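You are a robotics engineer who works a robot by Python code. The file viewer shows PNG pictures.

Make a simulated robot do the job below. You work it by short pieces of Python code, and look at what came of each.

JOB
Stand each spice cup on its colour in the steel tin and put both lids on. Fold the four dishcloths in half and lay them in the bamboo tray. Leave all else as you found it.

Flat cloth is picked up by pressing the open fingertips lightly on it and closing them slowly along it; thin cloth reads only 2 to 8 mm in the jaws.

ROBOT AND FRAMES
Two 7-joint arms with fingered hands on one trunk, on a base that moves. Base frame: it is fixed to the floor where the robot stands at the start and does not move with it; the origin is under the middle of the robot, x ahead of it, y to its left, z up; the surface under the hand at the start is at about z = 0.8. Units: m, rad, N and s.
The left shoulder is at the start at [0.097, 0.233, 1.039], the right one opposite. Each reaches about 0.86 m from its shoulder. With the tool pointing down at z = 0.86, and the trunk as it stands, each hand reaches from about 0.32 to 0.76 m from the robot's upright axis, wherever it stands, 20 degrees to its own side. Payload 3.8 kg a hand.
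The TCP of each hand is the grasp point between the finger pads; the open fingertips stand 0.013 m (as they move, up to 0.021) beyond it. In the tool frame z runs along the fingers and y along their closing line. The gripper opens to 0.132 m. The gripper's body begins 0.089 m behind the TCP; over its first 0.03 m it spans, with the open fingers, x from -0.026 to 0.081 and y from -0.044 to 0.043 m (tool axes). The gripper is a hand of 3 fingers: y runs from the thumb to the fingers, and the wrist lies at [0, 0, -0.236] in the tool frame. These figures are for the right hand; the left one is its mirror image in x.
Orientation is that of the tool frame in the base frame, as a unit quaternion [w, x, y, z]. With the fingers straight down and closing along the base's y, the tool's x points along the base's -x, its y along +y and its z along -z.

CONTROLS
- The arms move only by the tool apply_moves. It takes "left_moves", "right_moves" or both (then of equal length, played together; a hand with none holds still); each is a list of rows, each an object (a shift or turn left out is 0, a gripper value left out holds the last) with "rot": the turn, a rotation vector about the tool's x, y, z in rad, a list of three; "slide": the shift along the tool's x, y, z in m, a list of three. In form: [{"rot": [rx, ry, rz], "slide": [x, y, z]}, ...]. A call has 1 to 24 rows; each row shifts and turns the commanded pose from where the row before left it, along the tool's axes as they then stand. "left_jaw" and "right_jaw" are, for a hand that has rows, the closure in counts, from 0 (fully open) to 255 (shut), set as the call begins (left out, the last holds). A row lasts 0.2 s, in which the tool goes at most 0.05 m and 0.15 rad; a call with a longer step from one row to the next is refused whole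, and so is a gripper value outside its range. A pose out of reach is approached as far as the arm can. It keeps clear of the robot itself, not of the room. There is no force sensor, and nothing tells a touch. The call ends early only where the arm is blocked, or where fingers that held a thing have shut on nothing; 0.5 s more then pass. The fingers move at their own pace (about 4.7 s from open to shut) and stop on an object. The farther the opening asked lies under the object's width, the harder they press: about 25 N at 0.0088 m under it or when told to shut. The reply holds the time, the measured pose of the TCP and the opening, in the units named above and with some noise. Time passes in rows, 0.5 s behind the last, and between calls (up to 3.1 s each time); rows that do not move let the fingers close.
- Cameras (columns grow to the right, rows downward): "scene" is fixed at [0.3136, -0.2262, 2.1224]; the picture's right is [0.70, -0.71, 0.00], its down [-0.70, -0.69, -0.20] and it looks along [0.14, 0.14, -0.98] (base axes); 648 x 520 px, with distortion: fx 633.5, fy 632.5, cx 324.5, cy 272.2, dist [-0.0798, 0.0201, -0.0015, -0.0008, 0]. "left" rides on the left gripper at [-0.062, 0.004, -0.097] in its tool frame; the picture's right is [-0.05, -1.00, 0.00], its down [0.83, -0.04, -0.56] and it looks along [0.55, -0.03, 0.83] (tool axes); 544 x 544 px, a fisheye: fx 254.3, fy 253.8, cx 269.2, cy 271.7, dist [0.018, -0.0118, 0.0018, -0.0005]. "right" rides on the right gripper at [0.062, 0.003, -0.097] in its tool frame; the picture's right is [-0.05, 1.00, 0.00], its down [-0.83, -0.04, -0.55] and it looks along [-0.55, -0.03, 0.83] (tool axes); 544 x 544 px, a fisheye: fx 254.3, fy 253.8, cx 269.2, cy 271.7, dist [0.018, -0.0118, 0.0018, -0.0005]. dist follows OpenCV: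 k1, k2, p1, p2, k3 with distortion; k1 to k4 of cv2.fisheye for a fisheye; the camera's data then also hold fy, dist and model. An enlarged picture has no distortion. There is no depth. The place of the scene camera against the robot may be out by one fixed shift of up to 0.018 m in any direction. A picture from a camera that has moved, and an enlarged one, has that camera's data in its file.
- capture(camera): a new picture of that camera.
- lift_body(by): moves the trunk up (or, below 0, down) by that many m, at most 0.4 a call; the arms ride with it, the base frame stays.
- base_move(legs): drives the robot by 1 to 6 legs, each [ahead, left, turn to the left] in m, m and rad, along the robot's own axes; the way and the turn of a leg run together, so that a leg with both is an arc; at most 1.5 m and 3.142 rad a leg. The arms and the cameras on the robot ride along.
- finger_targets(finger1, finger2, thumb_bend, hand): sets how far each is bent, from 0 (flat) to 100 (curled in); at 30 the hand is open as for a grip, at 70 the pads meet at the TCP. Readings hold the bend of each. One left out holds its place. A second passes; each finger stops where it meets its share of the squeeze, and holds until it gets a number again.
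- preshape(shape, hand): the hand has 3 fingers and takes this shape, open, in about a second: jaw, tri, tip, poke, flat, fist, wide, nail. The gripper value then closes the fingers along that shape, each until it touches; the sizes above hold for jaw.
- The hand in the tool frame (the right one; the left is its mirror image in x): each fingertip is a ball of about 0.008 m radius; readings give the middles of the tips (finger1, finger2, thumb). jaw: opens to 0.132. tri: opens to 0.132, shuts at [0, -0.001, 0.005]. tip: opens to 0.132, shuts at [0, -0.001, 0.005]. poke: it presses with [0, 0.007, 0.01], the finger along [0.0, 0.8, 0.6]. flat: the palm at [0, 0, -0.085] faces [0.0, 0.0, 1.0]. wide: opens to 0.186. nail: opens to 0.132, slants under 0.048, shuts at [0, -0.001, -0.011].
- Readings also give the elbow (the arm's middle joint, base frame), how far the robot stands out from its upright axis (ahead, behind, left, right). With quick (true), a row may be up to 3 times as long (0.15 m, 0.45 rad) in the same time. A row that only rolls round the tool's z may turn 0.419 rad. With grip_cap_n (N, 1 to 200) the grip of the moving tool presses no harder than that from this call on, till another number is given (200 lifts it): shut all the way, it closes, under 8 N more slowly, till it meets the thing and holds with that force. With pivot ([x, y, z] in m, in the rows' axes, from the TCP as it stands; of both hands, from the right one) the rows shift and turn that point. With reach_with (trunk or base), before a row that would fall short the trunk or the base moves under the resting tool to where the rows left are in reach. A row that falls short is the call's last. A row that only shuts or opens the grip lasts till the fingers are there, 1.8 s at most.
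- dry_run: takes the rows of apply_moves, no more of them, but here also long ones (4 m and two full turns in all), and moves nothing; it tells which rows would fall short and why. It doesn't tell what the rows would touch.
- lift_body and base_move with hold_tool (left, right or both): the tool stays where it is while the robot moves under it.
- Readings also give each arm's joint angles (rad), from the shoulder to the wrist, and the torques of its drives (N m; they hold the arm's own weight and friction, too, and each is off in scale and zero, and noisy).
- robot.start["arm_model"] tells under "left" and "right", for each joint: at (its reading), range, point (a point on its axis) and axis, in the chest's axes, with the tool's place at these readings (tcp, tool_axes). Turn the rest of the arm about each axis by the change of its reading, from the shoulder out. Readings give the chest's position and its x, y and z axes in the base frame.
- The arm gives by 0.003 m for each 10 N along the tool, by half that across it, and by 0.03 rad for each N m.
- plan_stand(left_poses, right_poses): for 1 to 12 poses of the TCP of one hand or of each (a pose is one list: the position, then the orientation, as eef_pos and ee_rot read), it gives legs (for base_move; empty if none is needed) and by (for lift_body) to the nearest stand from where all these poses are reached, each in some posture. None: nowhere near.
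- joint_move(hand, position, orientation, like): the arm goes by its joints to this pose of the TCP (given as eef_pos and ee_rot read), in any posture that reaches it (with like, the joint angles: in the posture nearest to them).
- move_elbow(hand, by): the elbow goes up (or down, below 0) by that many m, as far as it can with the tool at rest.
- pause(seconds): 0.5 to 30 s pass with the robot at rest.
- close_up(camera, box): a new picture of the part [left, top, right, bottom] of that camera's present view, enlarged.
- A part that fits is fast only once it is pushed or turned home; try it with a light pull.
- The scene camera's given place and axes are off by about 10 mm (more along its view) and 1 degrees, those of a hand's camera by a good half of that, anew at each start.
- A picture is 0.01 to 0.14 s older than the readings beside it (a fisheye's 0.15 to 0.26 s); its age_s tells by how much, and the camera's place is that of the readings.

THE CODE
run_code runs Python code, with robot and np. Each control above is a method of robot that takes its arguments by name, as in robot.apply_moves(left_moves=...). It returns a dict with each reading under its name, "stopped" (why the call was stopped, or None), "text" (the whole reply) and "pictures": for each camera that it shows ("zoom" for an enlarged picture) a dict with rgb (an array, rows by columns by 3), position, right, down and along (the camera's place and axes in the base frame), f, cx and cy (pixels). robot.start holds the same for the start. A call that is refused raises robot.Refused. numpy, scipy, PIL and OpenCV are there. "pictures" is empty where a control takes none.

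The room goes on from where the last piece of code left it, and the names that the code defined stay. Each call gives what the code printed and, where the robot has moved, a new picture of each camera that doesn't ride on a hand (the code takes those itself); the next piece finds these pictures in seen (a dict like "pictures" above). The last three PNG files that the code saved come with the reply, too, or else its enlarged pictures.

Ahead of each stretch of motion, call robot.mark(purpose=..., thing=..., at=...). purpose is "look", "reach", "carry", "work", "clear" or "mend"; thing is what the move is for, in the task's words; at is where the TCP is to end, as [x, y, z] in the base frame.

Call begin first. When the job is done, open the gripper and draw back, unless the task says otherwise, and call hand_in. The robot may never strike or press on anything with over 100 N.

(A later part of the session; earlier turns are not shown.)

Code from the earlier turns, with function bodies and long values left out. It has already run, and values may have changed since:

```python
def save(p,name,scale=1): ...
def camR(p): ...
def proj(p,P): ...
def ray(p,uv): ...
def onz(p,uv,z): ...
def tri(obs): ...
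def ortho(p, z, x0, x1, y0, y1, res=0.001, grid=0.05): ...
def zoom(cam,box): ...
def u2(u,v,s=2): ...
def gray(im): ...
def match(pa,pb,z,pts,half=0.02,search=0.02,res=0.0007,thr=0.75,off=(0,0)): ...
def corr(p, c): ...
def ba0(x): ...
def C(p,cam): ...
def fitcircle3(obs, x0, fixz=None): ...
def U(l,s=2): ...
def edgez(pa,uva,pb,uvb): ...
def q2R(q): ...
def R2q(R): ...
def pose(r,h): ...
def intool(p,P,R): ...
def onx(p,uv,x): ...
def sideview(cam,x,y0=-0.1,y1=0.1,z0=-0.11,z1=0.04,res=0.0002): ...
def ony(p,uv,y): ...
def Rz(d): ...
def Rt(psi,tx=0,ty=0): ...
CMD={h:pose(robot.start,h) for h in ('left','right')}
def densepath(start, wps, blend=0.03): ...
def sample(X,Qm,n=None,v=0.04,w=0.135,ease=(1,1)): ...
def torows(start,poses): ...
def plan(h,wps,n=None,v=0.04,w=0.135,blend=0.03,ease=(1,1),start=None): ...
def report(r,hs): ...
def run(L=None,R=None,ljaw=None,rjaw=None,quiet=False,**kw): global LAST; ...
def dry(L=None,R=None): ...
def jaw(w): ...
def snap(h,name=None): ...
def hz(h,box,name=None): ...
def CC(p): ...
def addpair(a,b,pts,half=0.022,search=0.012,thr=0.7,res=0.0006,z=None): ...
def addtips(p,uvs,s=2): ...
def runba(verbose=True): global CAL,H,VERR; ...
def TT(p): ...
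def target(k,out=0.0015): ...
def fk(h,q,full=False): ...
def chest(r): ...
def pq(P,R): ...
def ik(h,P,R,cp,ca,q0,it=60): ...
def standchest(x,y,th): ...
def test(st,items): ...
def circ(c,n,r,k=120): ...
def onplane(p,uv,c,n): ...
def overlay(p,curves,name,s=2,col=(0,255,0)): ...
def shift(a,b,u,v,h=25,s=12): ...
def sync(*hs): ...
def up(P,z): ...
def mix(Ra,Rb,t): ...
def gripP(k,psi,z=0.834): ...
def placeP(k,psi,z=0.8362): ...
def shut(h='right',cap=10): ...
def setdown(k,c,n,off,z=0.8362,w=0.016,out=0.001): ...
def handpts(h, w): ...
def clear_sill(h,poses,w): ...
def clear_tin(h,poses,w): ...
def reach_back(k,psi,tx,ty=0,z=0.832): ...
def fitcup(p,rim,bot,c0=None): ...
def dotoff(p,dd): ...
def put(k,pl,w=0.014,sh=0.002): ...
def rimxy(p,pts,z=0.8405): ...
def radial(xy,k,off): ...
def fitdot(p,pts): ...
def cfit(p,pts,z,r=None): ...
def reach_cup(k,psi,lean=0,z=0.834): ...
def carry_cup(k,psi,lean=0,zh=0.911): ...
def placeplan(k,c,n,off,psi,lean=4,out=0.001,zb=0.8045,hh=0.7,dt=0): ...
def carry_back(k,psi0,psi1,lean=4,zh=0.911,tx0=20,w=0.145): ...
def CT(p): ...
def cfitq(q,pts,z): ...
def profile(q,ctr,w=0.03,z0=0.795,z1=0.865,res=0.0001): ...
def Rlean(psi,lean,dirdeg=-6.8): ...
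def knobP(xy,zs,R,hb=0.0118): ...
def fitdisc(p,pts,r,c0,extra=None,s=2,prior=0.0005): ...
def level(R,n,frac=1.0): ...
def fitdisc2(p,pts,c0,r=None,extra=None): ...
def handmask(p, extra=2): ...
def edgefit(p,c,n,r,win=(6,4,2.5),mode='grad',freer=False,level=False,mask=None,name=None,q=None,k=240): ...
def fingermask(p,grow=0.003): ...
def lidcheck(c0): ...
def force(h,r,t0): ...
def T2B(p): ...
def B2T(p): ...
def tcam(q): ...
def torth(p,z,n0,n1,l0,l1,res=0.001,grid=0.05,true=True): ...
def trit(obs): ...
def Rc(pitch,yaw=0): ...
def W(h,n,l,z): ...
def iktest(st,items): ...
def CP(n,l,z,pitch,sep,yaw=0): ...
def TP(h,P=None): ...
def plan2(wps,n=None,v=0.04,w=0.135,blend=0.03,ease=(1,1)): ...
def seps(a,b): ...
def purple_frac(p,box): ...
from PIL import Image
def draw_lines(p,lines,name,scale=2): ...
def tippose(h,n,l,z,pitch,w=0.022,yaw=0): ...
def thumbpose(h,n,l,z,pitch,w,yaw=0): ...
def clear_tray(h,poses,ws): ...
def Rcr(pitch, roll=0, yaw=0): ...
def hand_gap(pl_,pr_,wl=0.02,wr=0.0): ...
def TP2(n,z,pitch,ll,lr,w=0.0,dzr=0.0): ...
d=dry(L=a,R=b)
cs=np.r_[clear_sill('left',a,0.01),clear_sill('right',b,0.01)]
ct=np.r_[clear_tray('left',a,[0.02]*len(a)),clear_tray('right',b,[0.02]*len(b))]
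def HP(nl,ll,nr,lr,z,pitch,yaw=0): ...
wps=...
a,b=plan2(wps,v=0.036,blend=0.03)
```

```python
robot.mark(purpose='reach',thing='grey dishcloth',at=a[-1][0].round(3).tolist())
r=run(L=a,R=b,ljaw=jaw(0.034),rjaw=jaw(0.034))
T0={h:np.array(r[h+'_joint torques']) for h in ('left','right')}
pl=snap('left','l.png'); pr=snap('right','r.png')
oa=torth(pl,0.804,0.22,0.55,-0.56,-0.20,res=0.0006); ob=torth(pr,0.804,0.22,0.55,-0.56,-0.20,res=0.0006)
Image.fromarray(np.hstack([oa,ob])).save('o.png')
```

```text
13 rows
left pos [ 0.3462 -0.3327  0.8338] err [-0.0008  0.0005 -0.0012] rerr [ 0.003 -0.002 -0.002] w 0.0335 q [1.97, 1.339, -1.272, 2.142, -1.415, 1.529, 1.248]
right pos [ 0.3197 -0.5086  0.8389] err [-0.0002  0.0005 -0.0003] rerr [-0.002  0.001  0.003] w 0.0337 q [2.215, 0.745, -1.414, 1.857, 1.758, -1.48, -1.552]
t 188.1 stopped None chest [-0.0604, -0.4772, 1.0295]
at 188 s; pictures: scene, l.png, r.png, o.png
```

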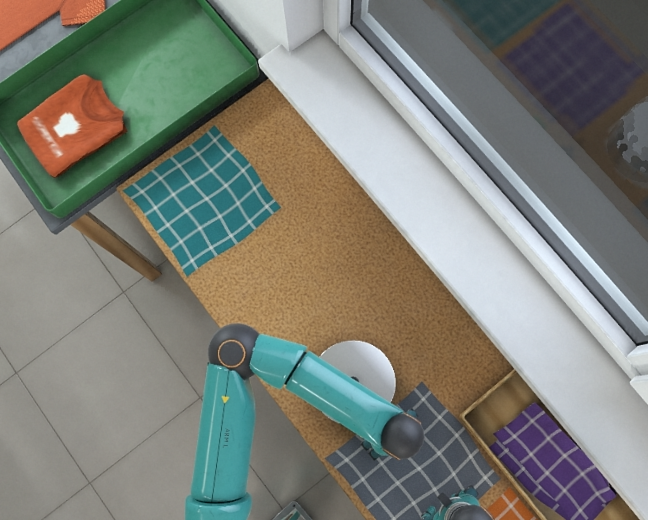

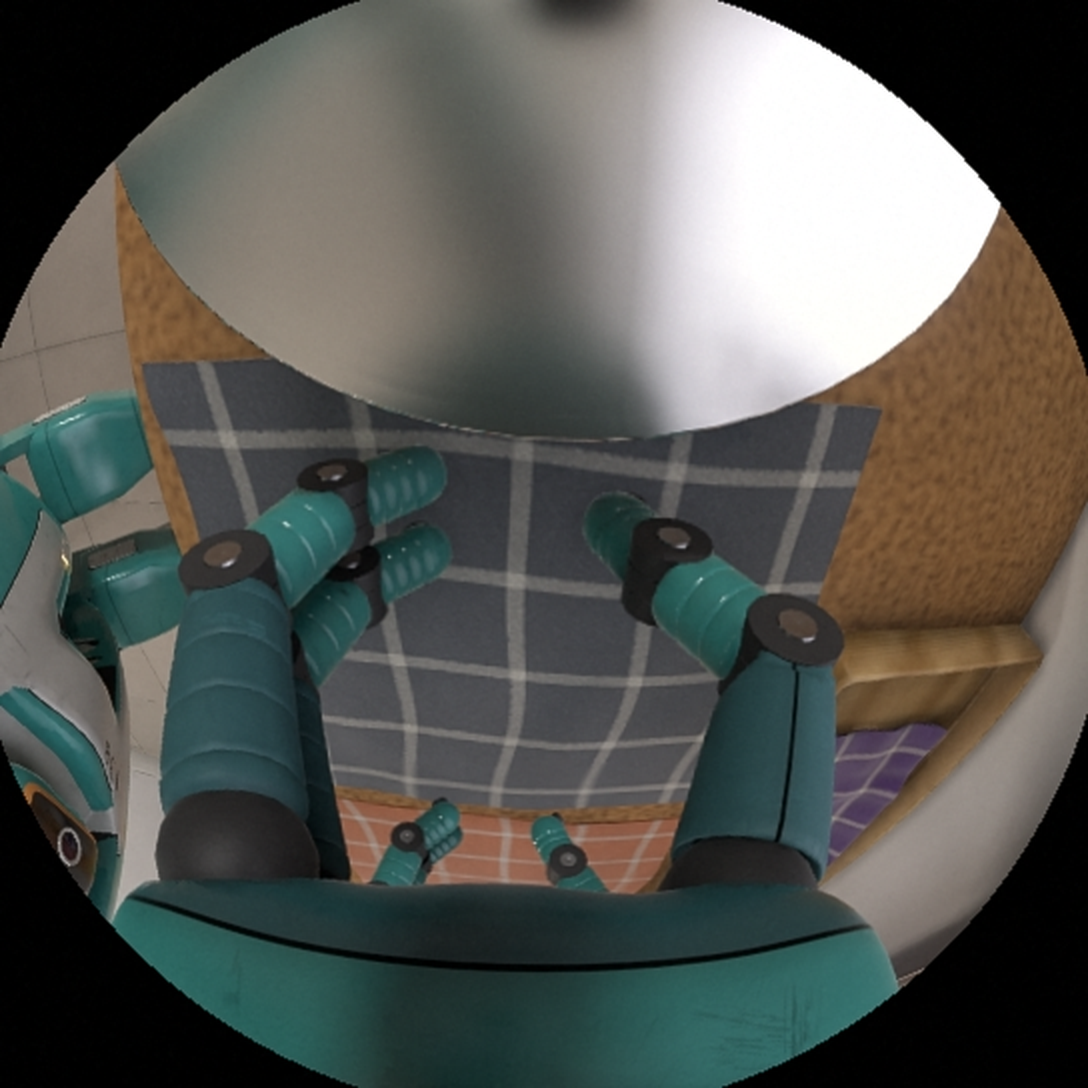

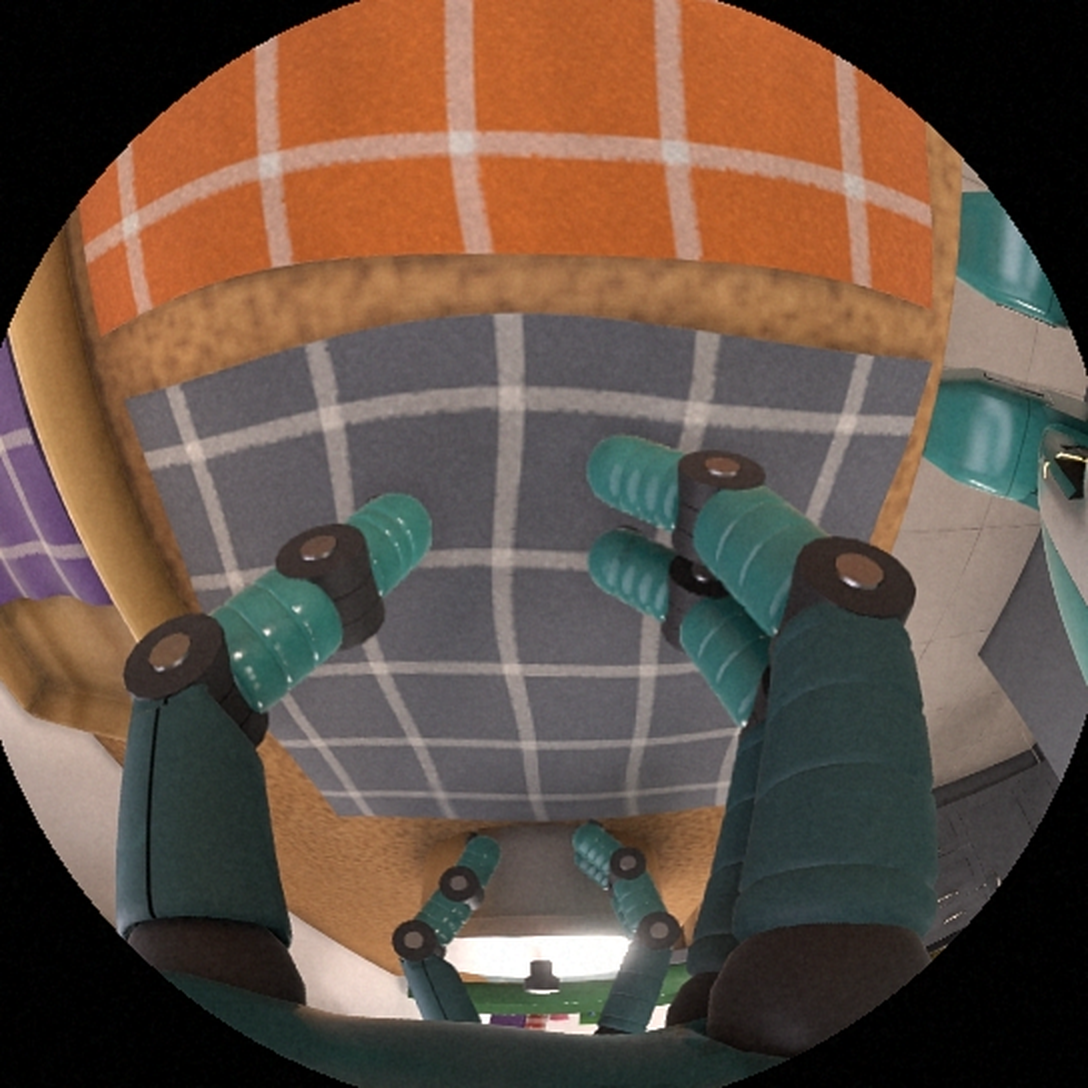

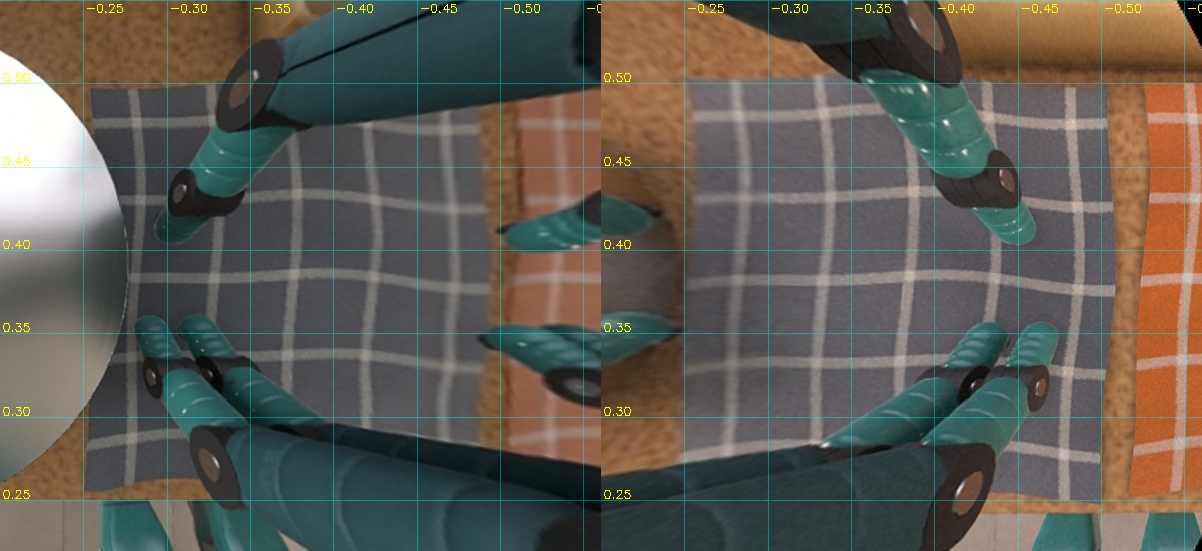

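```python
def along_stripe(p,uvs,z=0.804):
    h=p['hand']; X=onz(tcam(CC(p)),U(uvs),z); 
    s=np.r_[0,np.cumsum(np.linalg.norm(np.diff(X[:,:2],axis=0),axis=1))]
    print(h,'n',X[:,0].round(4),'l',X[:,1].round(4),'gaps',(np.diff(s)*1000).round(1),'len',round(s[-1],4))
    mid=np.interp(s[-1]/2,s,X[:,0]); tp=np.array([B2T(p['tool'][0]+p['tool'][1]@t) for t in p['tips']])
    print('  mid n',round(mid,4),' stripe-mid',round(X[3,0]-mid,4),' tips',tp.round(4).tolist(),' tipmid',round((tp[:2,0].mean()+tp[2,0])/2,4),' TCP',B2T(p['tool'][0]).round(4))
    return mid
ml=along_stripe(pl,[(163,437),(227,439),(364,440),(523,452),(676,470),(817,478),(857,481)])
mr=along_stripe(pr,[(910,428),(849,425),(697,413),(510,399),(330,413),(193,447),(148,461)])
z=zoom('scene',[470,390,630,520]); z['hand']='scene'; save(z,'z.png',1)
zl=hz('left',[180,170,340,330],'zl.png'); zr=hz('right',[180,170,340,330],'zr.png')
```

```text
left n [0.2587 0.287  0.336  0.3838 0.4301 0.4798 0.4967] l [-0.2773 -0.2788 -0.2792 -0.2811 -0.2834 -0.2811 -0.2803] gaps [28.3 49.  47.8 46.4 49.7 16.9] len 0.2382
  mid n 0.3777  stripe-mid 0.006  tips [[0.3588, -0.2772, 0.8289], [0.358, -0.3021, 0.8285], [0.4091, -0.2896, 0.8294]]  tipmid 0.3838  TCP [ 0.3832 -0.2894  0.8338]
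right n [0.251  0.2766 0.3269 0.3768 0.4259 0.4754 0.4968] l [-0.4769 -0.4769 -0.4799 -0.4857 -0.4868 -0.4831 -0.4813] gaps [25.7 50.4 50.2 49.2 49.6 21.4] len 0.2465
  mid n 0.3738  stripe-mid 0.003  tips [[0.3532, -0.4791, 0.8341], [0.3522, -0.4549, 0.8344], [0.4032, -0.4669, 0.8344]]  tipmid 0.3779  TCP [ 0.3777 -0.4672  0.8389]
at 188 s; pictures: z.png, zl.png, zr.png
```

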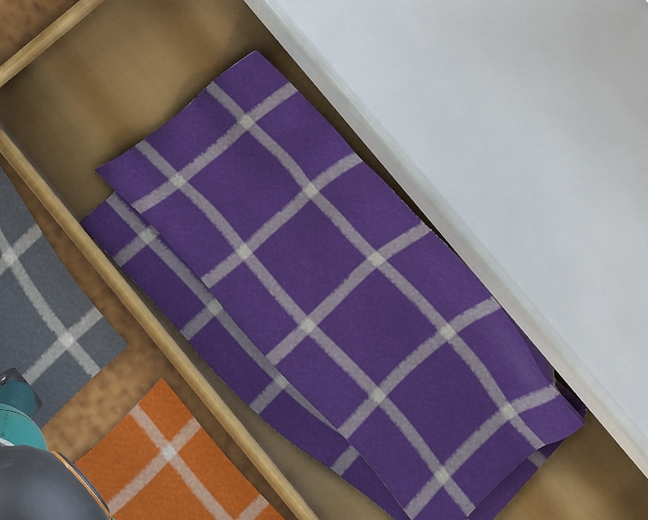

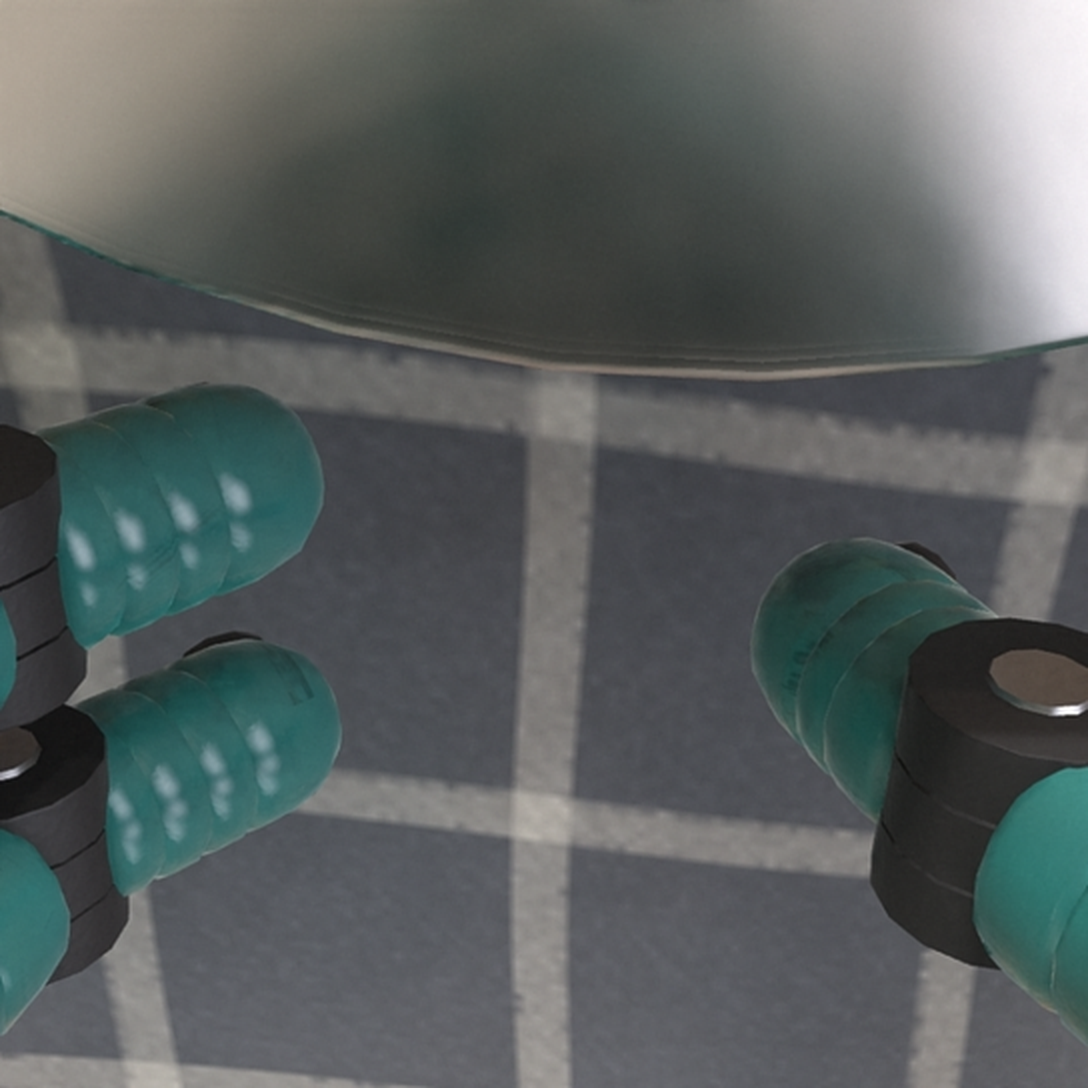

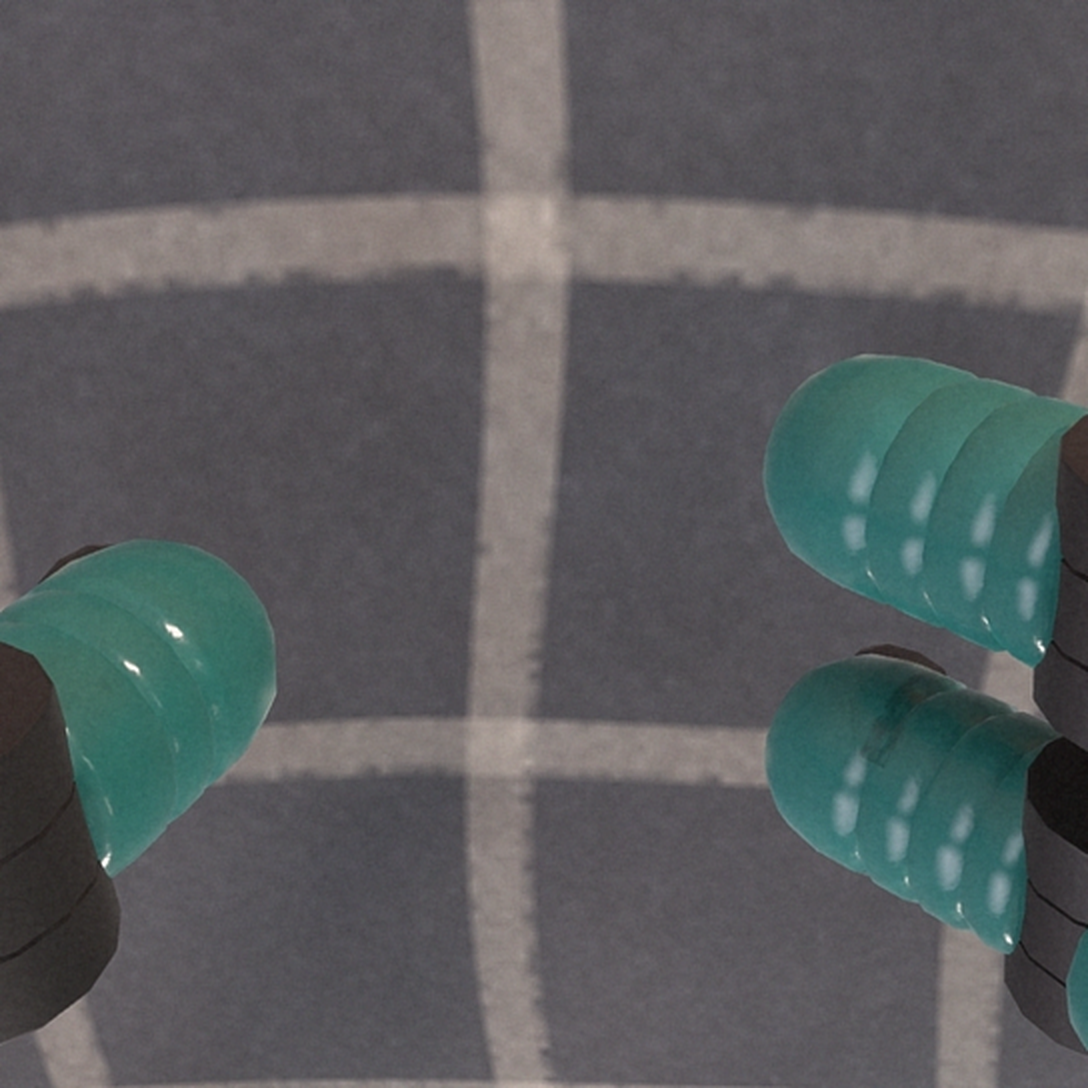

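```python
nl,nr=0.382-0.0043+0.0005,0.379-0.0044
def GP(zl,zr): return (W('left',nl,-0.290,zl),Rc(-1)),(W('right',nr,-0.468,zr),Rc(-1))
rows=[GP(0.826,0.826),GP(0.817,0.817),GP(0.8135,0.8135),GP(0.8128,0.8129)]
robot.mark(purpose='reach',thing='grey dishcloth',at=rows[-1][0][0].round(3).tolist())
r=run(L=[x[0] for x in rows],R=[x[1] for x in rows])
for h in ('left','right'): print(h,force(h,r,T0[h]),r[h+'_fingertips'])
pl=snap('left'); pr=snap('right')
zl=hz('left',[180,170,340,330],'zl.png'); zr=hz('right',[180,170,340,330],'zr.png')
```

```text
4 rows
left pos [ 0.3424 -0.3331  0.8118] err [-0.0008 -0.0004  0.002 ] rerr [-0.001 -0.003 -0.002] w 0.0339 q [1.925, 1.33, -1.29, 2.161, -1.47, 1.492, 1.265]
right pos [ 0.315  -0.5083  0.8154] err [-0.0006  0.0003  0.0013] rerr [0.    0.001 0.003] w 0.0342 q [2.175, 0.735, -1.435, 1.878, 1.71, -1.45, -1.531]
t 189.3 stopped None chest [-0.0609, -0.4772, 1.0296]
left [-0.9  0.2 -3.5] [[-0.0121, 0.0243, 0.0053], [0.0128, 0.025, 0.0057], [0.0002, -0.026, 0.004]]
right [-0.3 -0.8 -2.5] [[0.0119, 0.0244, 0.0053], [-0.0123, 0.0254, 0.0049], [-0.0002, -0.0256, 0.004]]
at 189 s; pictures: scene, zl.png, zr.png
```

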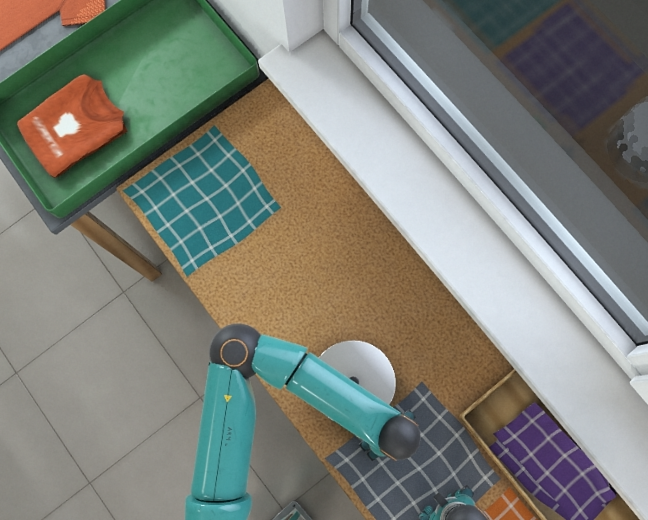

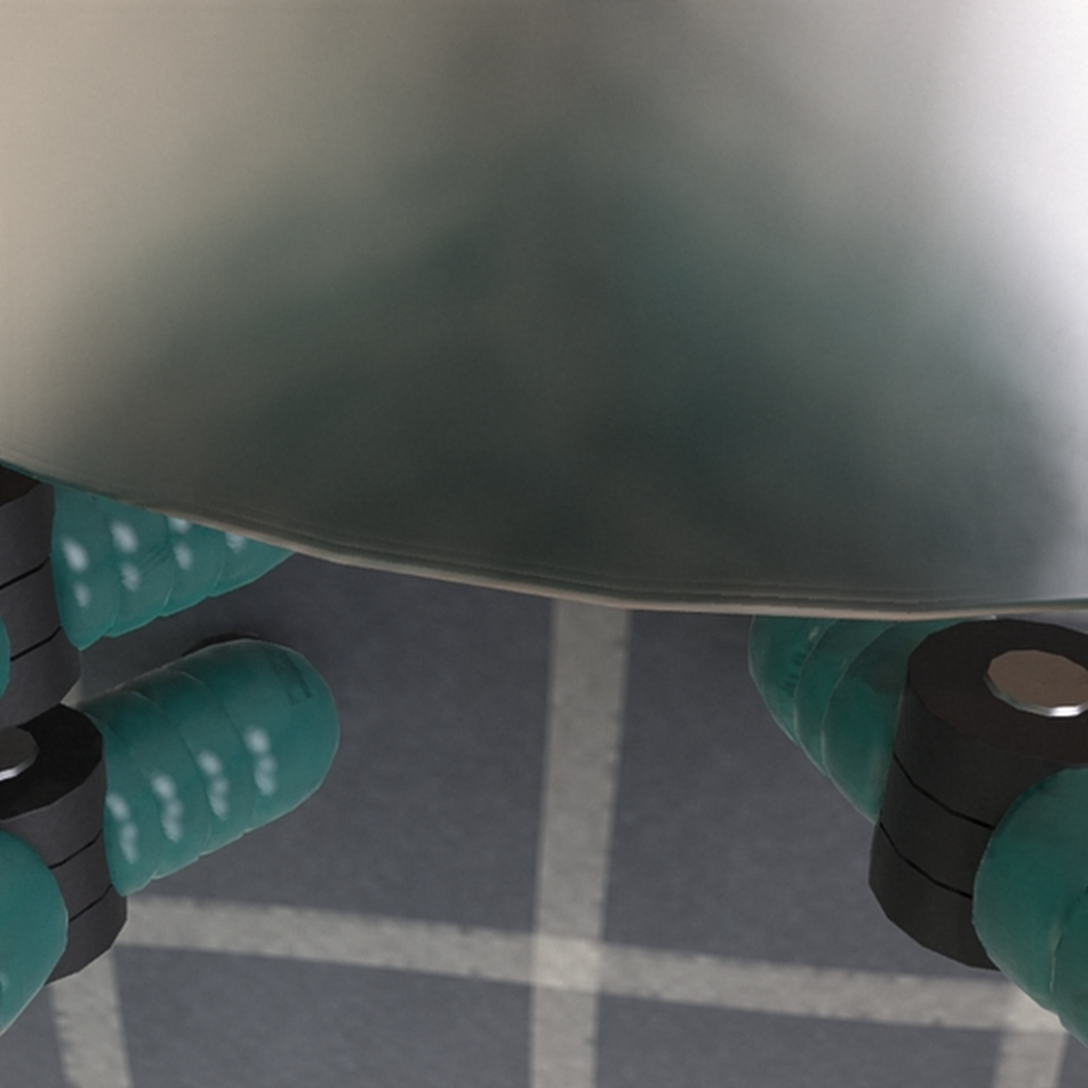

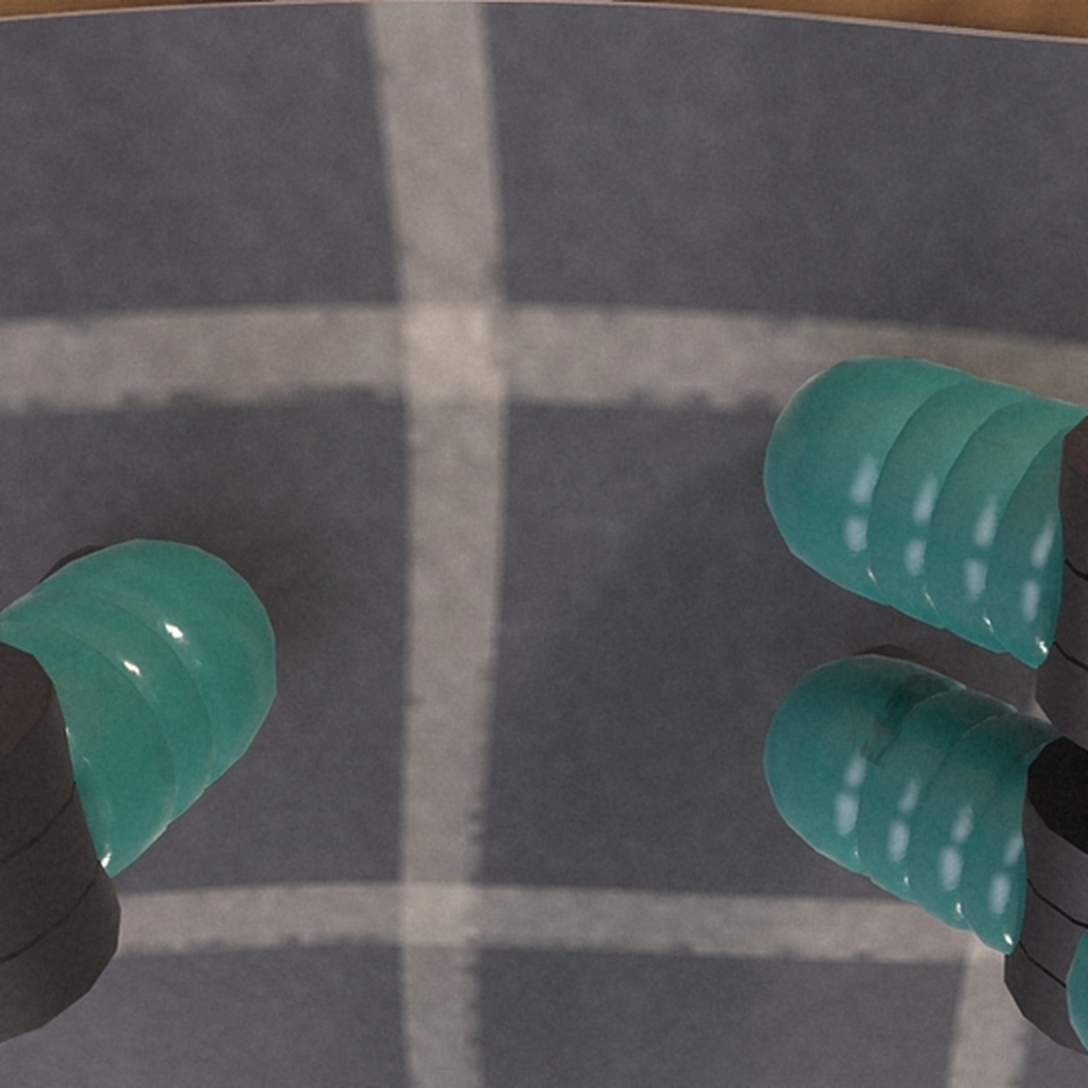

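```python
robot.mark(purpose='work',thing='grey dishcloth (pinch its midline)',at=CMD['left'][0].round(3).tolist())
rows=[GP(0.8128-0.0022*k/6,0.8129-0.0030*min(1,(k+1)/6)) for k in range(1,7)]; rows+= [rows[-1]]
r=run(L=[x[0] for x in rows],R=[x[1] for x in rows],ljaw=255,rjaw=255,grip_cap_n=25)
for h in ('left','right'): print(h,force(h,r,T0[h]),r[h+'_fingertips'])
pl=snap('left','l.png'); pr=snap('right','r.png')
zr=hz('right',[180,130,340,290],'zr.png')
```

```text
7 rows
left pos [ 0.3414 -0.333   0.8101] err [-0.0018 -0.0003  0.0025] rerr [ 0.002 -0.001 -0.002] w 0.0174 q [1.922, 1.33, -1.292, 2.162, -1.471, 1.491, 1.264]
right pos [ 0.317  -0.5084  0.8162] err [0.0014 0.0002 0.0051] rerr [ 0.004 -0.004  0.003] w 0.0063 q [2.175, 0.737, -1.433, 1.874, 1.707, -1.45, -1.534]
t 191.2 stopped None chest [-0.0614, -0.4774, 1.0298]
left [ 2.3  0.5 -3.4] [[-0.0122, 0.0221, 0.004], [0.0122, 0.0001, 0.0018], [-0.0003, -0.0131, 0.0016]]
right [-3.1 -0.5 -8.5] [[0.0122, 0.0235, 0.0048], [-0.0121, 0.0209, 0.0058], [-0.0003, -0.0049, 0.0053]]
at 192 s; pictures: scene, l.png, r.png, zr.png
```

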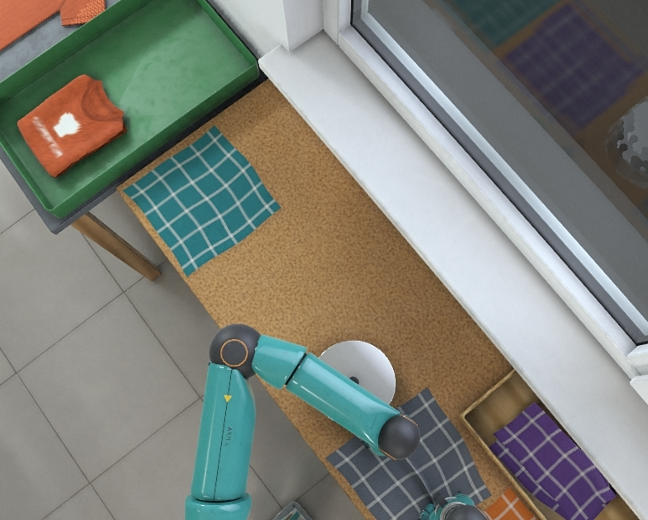

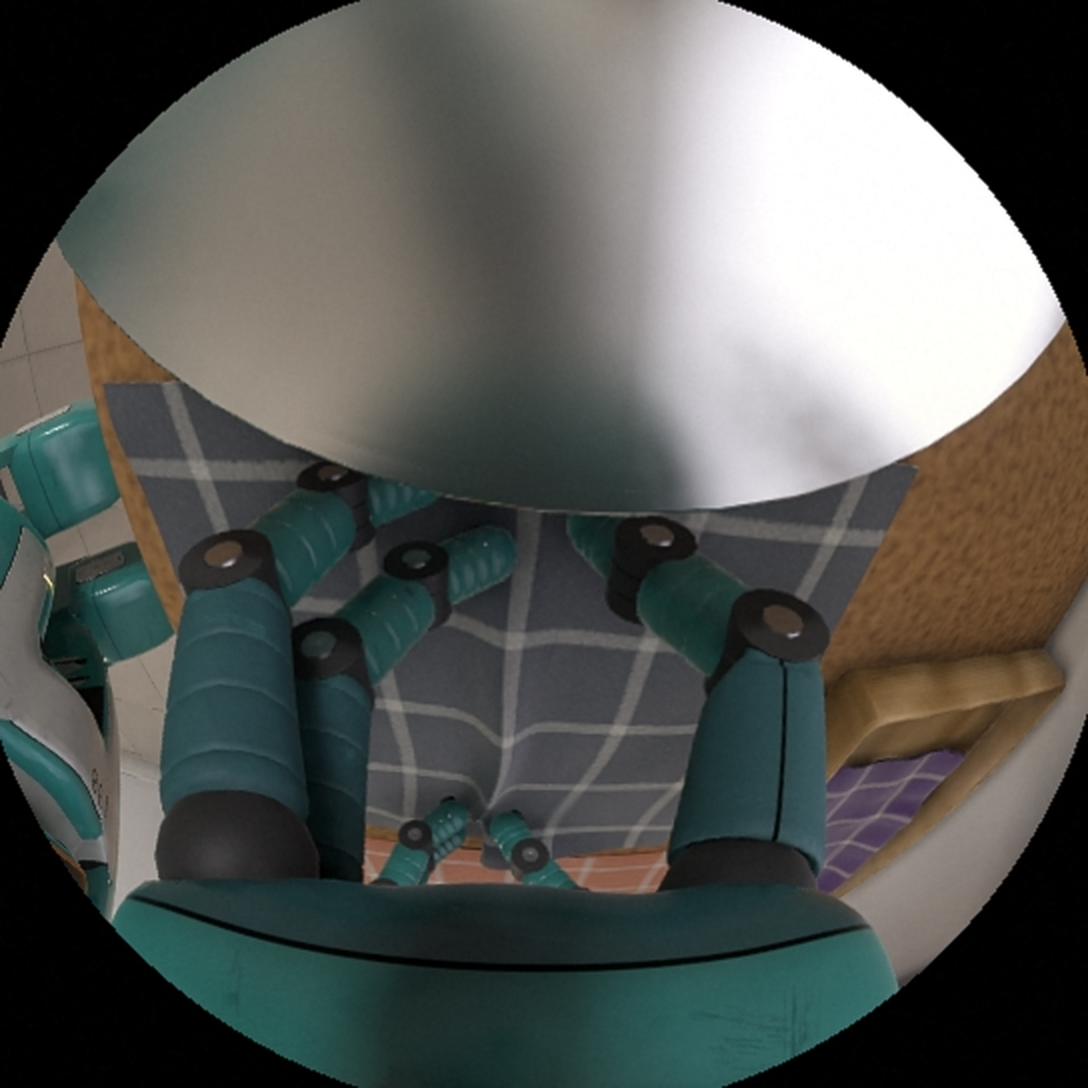

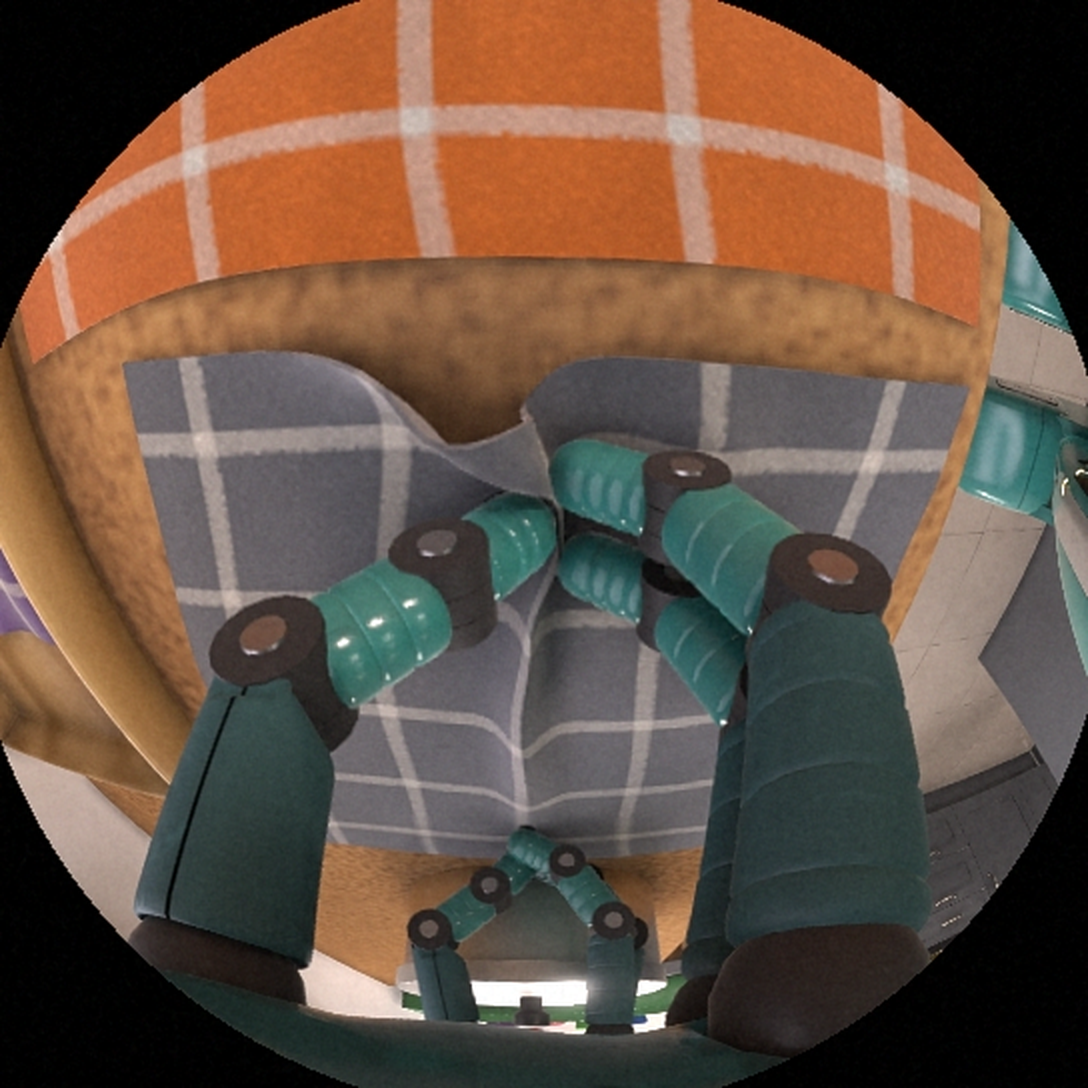

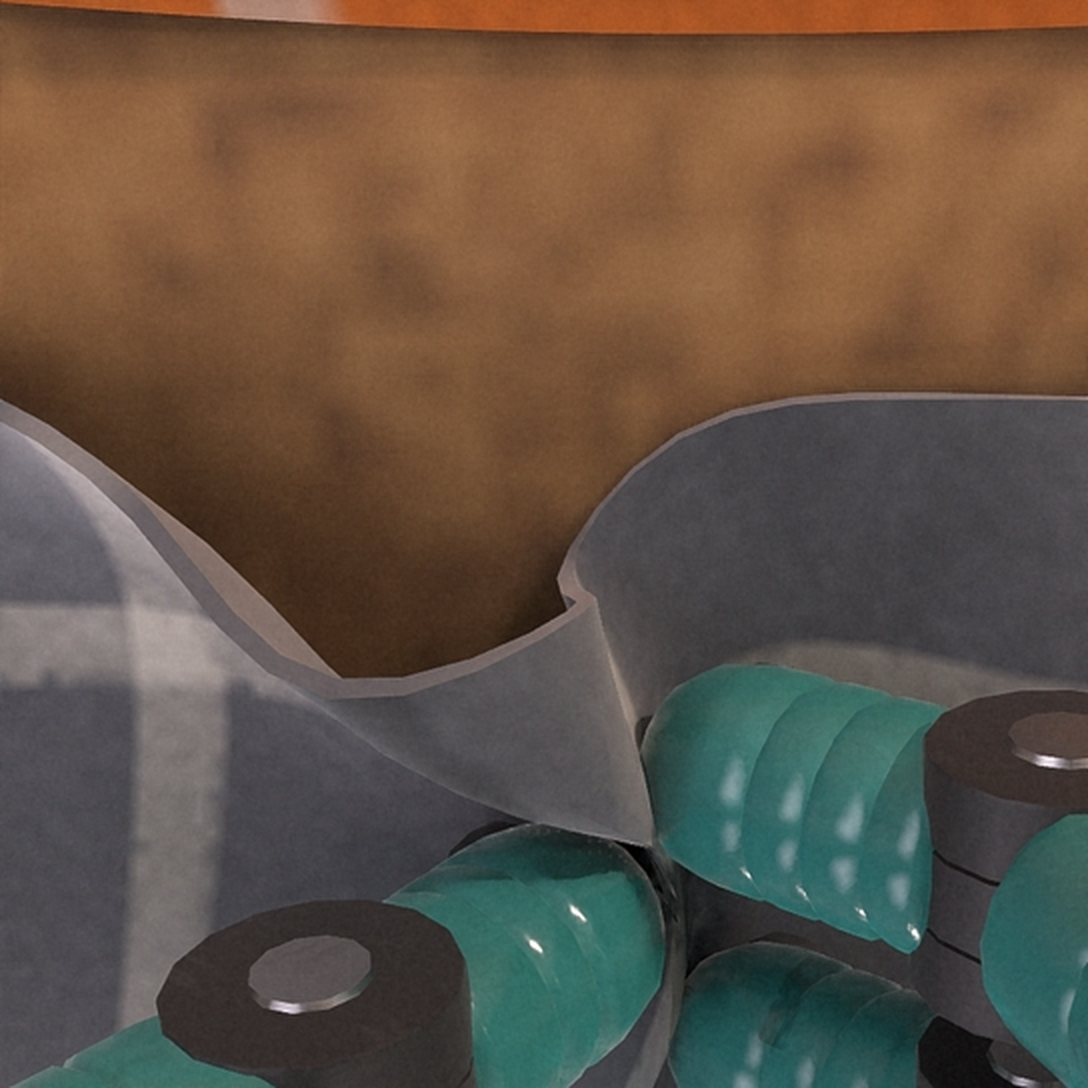

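```python
r=robot.capture(camera='left'); print(r.keys()); print(r['text'][:1500])
zl=hz('left',[180,200,340,360],'zl.png'); zl2=hz('left',[190,350,310,470],'zl2.png'); zr2=hz('right',[200,370,330,500],'zr2.png')
```

```text
dict_keys(['stopped', 'text', 'taken', 'pictures'])
taken
at 192 s; pictures: zl.png, zl2.png, zr2.png
```

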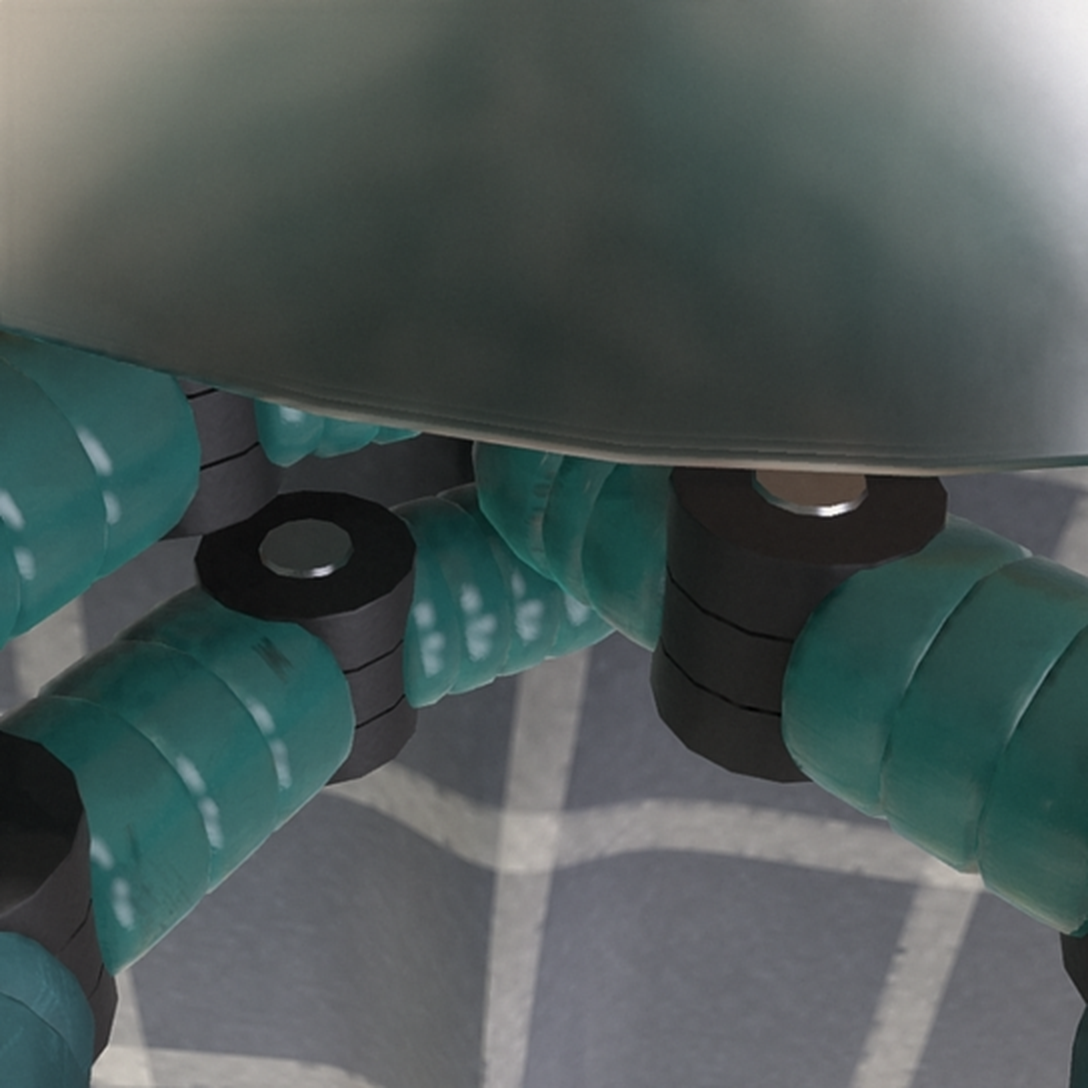

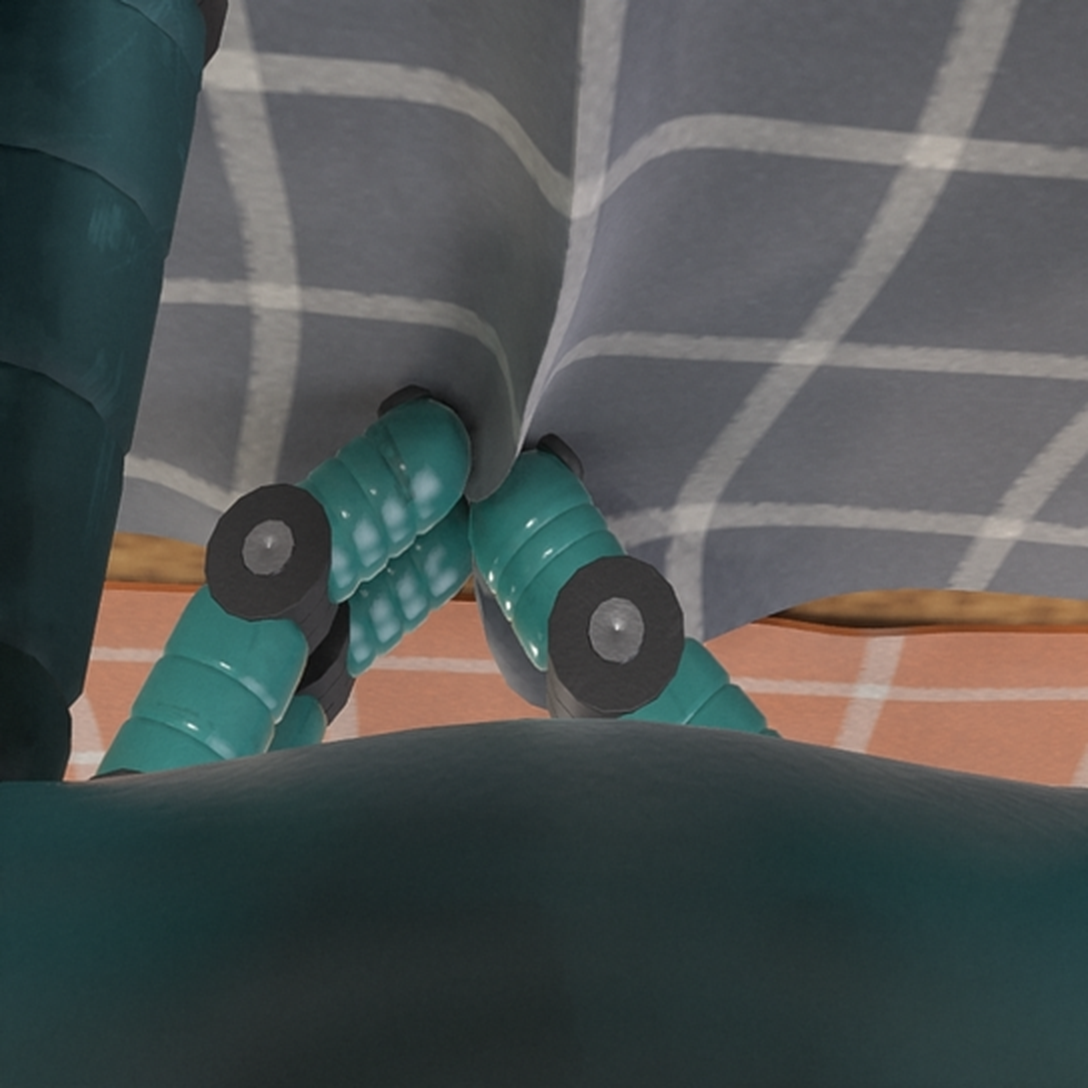

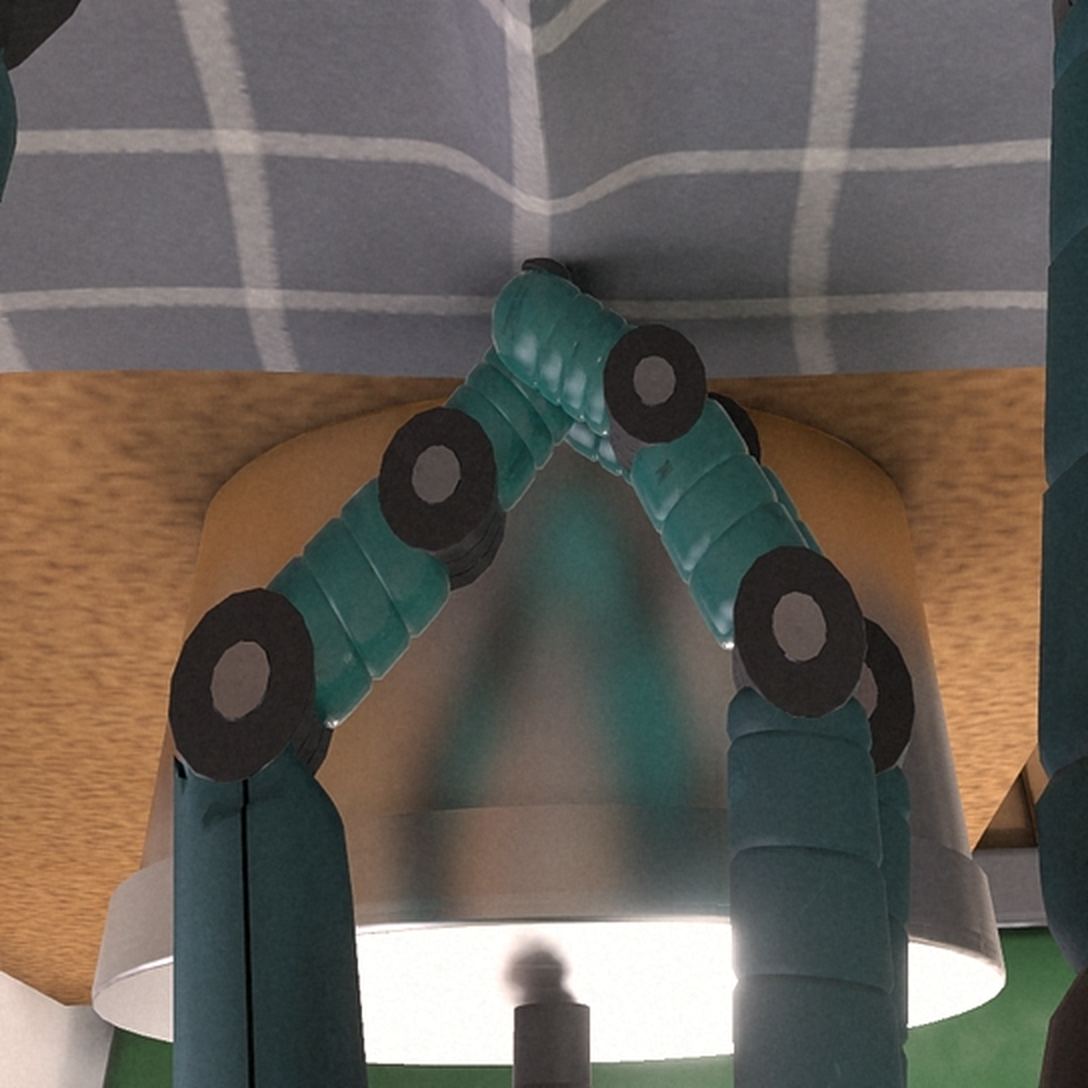

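```python
robot.mark(purpose='mend',thing='grey dishcloth (left pinch missed)',at=W('left',nl,-0.293,0.826).round(3).tolist())
Lr=[(W('left',nl-0.002*k/3,-0.290-0.003*k/3,z),Rc(-1-0.8*k/3)) for k,z in ((1,0.819),(2,0.826),(3,0.828))]
Rr=[(W('right',nr+0.002*k,-0.468,z),Rc(-1)) for k,z in ((1,0.817),(2,0.824),(3,0.830))]
Lr+= [Lr[-1]]*2; Rr+=[(W('right',nr+0.008,-0.468,0.834),Rc(-1))]*2
r=run(L=Lr,R=Rr,ljaw=jaw(0.034))
for h in ('left','right'): print(h,force(h,r,T0[h]),r[h+'_fingertips'])
pl=snap('left','l.png'); pr=snap('right','r.png'); zr2=hz('right',[200,370,330,500],'zr2.png')
```

```text
5 rows
left pos [ 0.3406 -0.336   0.8246] err [-0.0003 -0.0005 -0.0004] rerr [-0.008  0.    -0.   ] w 0.0344 q [1.941, 1.328, -1.271, 2.15, -1.426, 1.511, 1.26]
right pos [ 0.3237 -0.509   0.8358] err [0.0002 0.0005 0.0006] rerr [0.    0.001 0.003] w 0.0057 q [2.206, 0.742, -1.421, 1.845, 1.751, -1.473, -1.564]
t 192.9 stopped None chest [-0.0608, -0.477, 1.0311]
left [-1.2  1.8  0.7] [[-0.0125, 0.0254, 0.0053], [0.0116, 0.025, 0.0054], [0.0003, -0.0255, 0.0041]]
right [-0.6 -0.1  1.1] [[0.0115, 0.016, 0.0041], [-0.0125, 0.0173, 0.0053], [0.0001, 0.0005, 0.002]]
at 193 s; pictures: scene, l.png, r.png, zr2.png
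```

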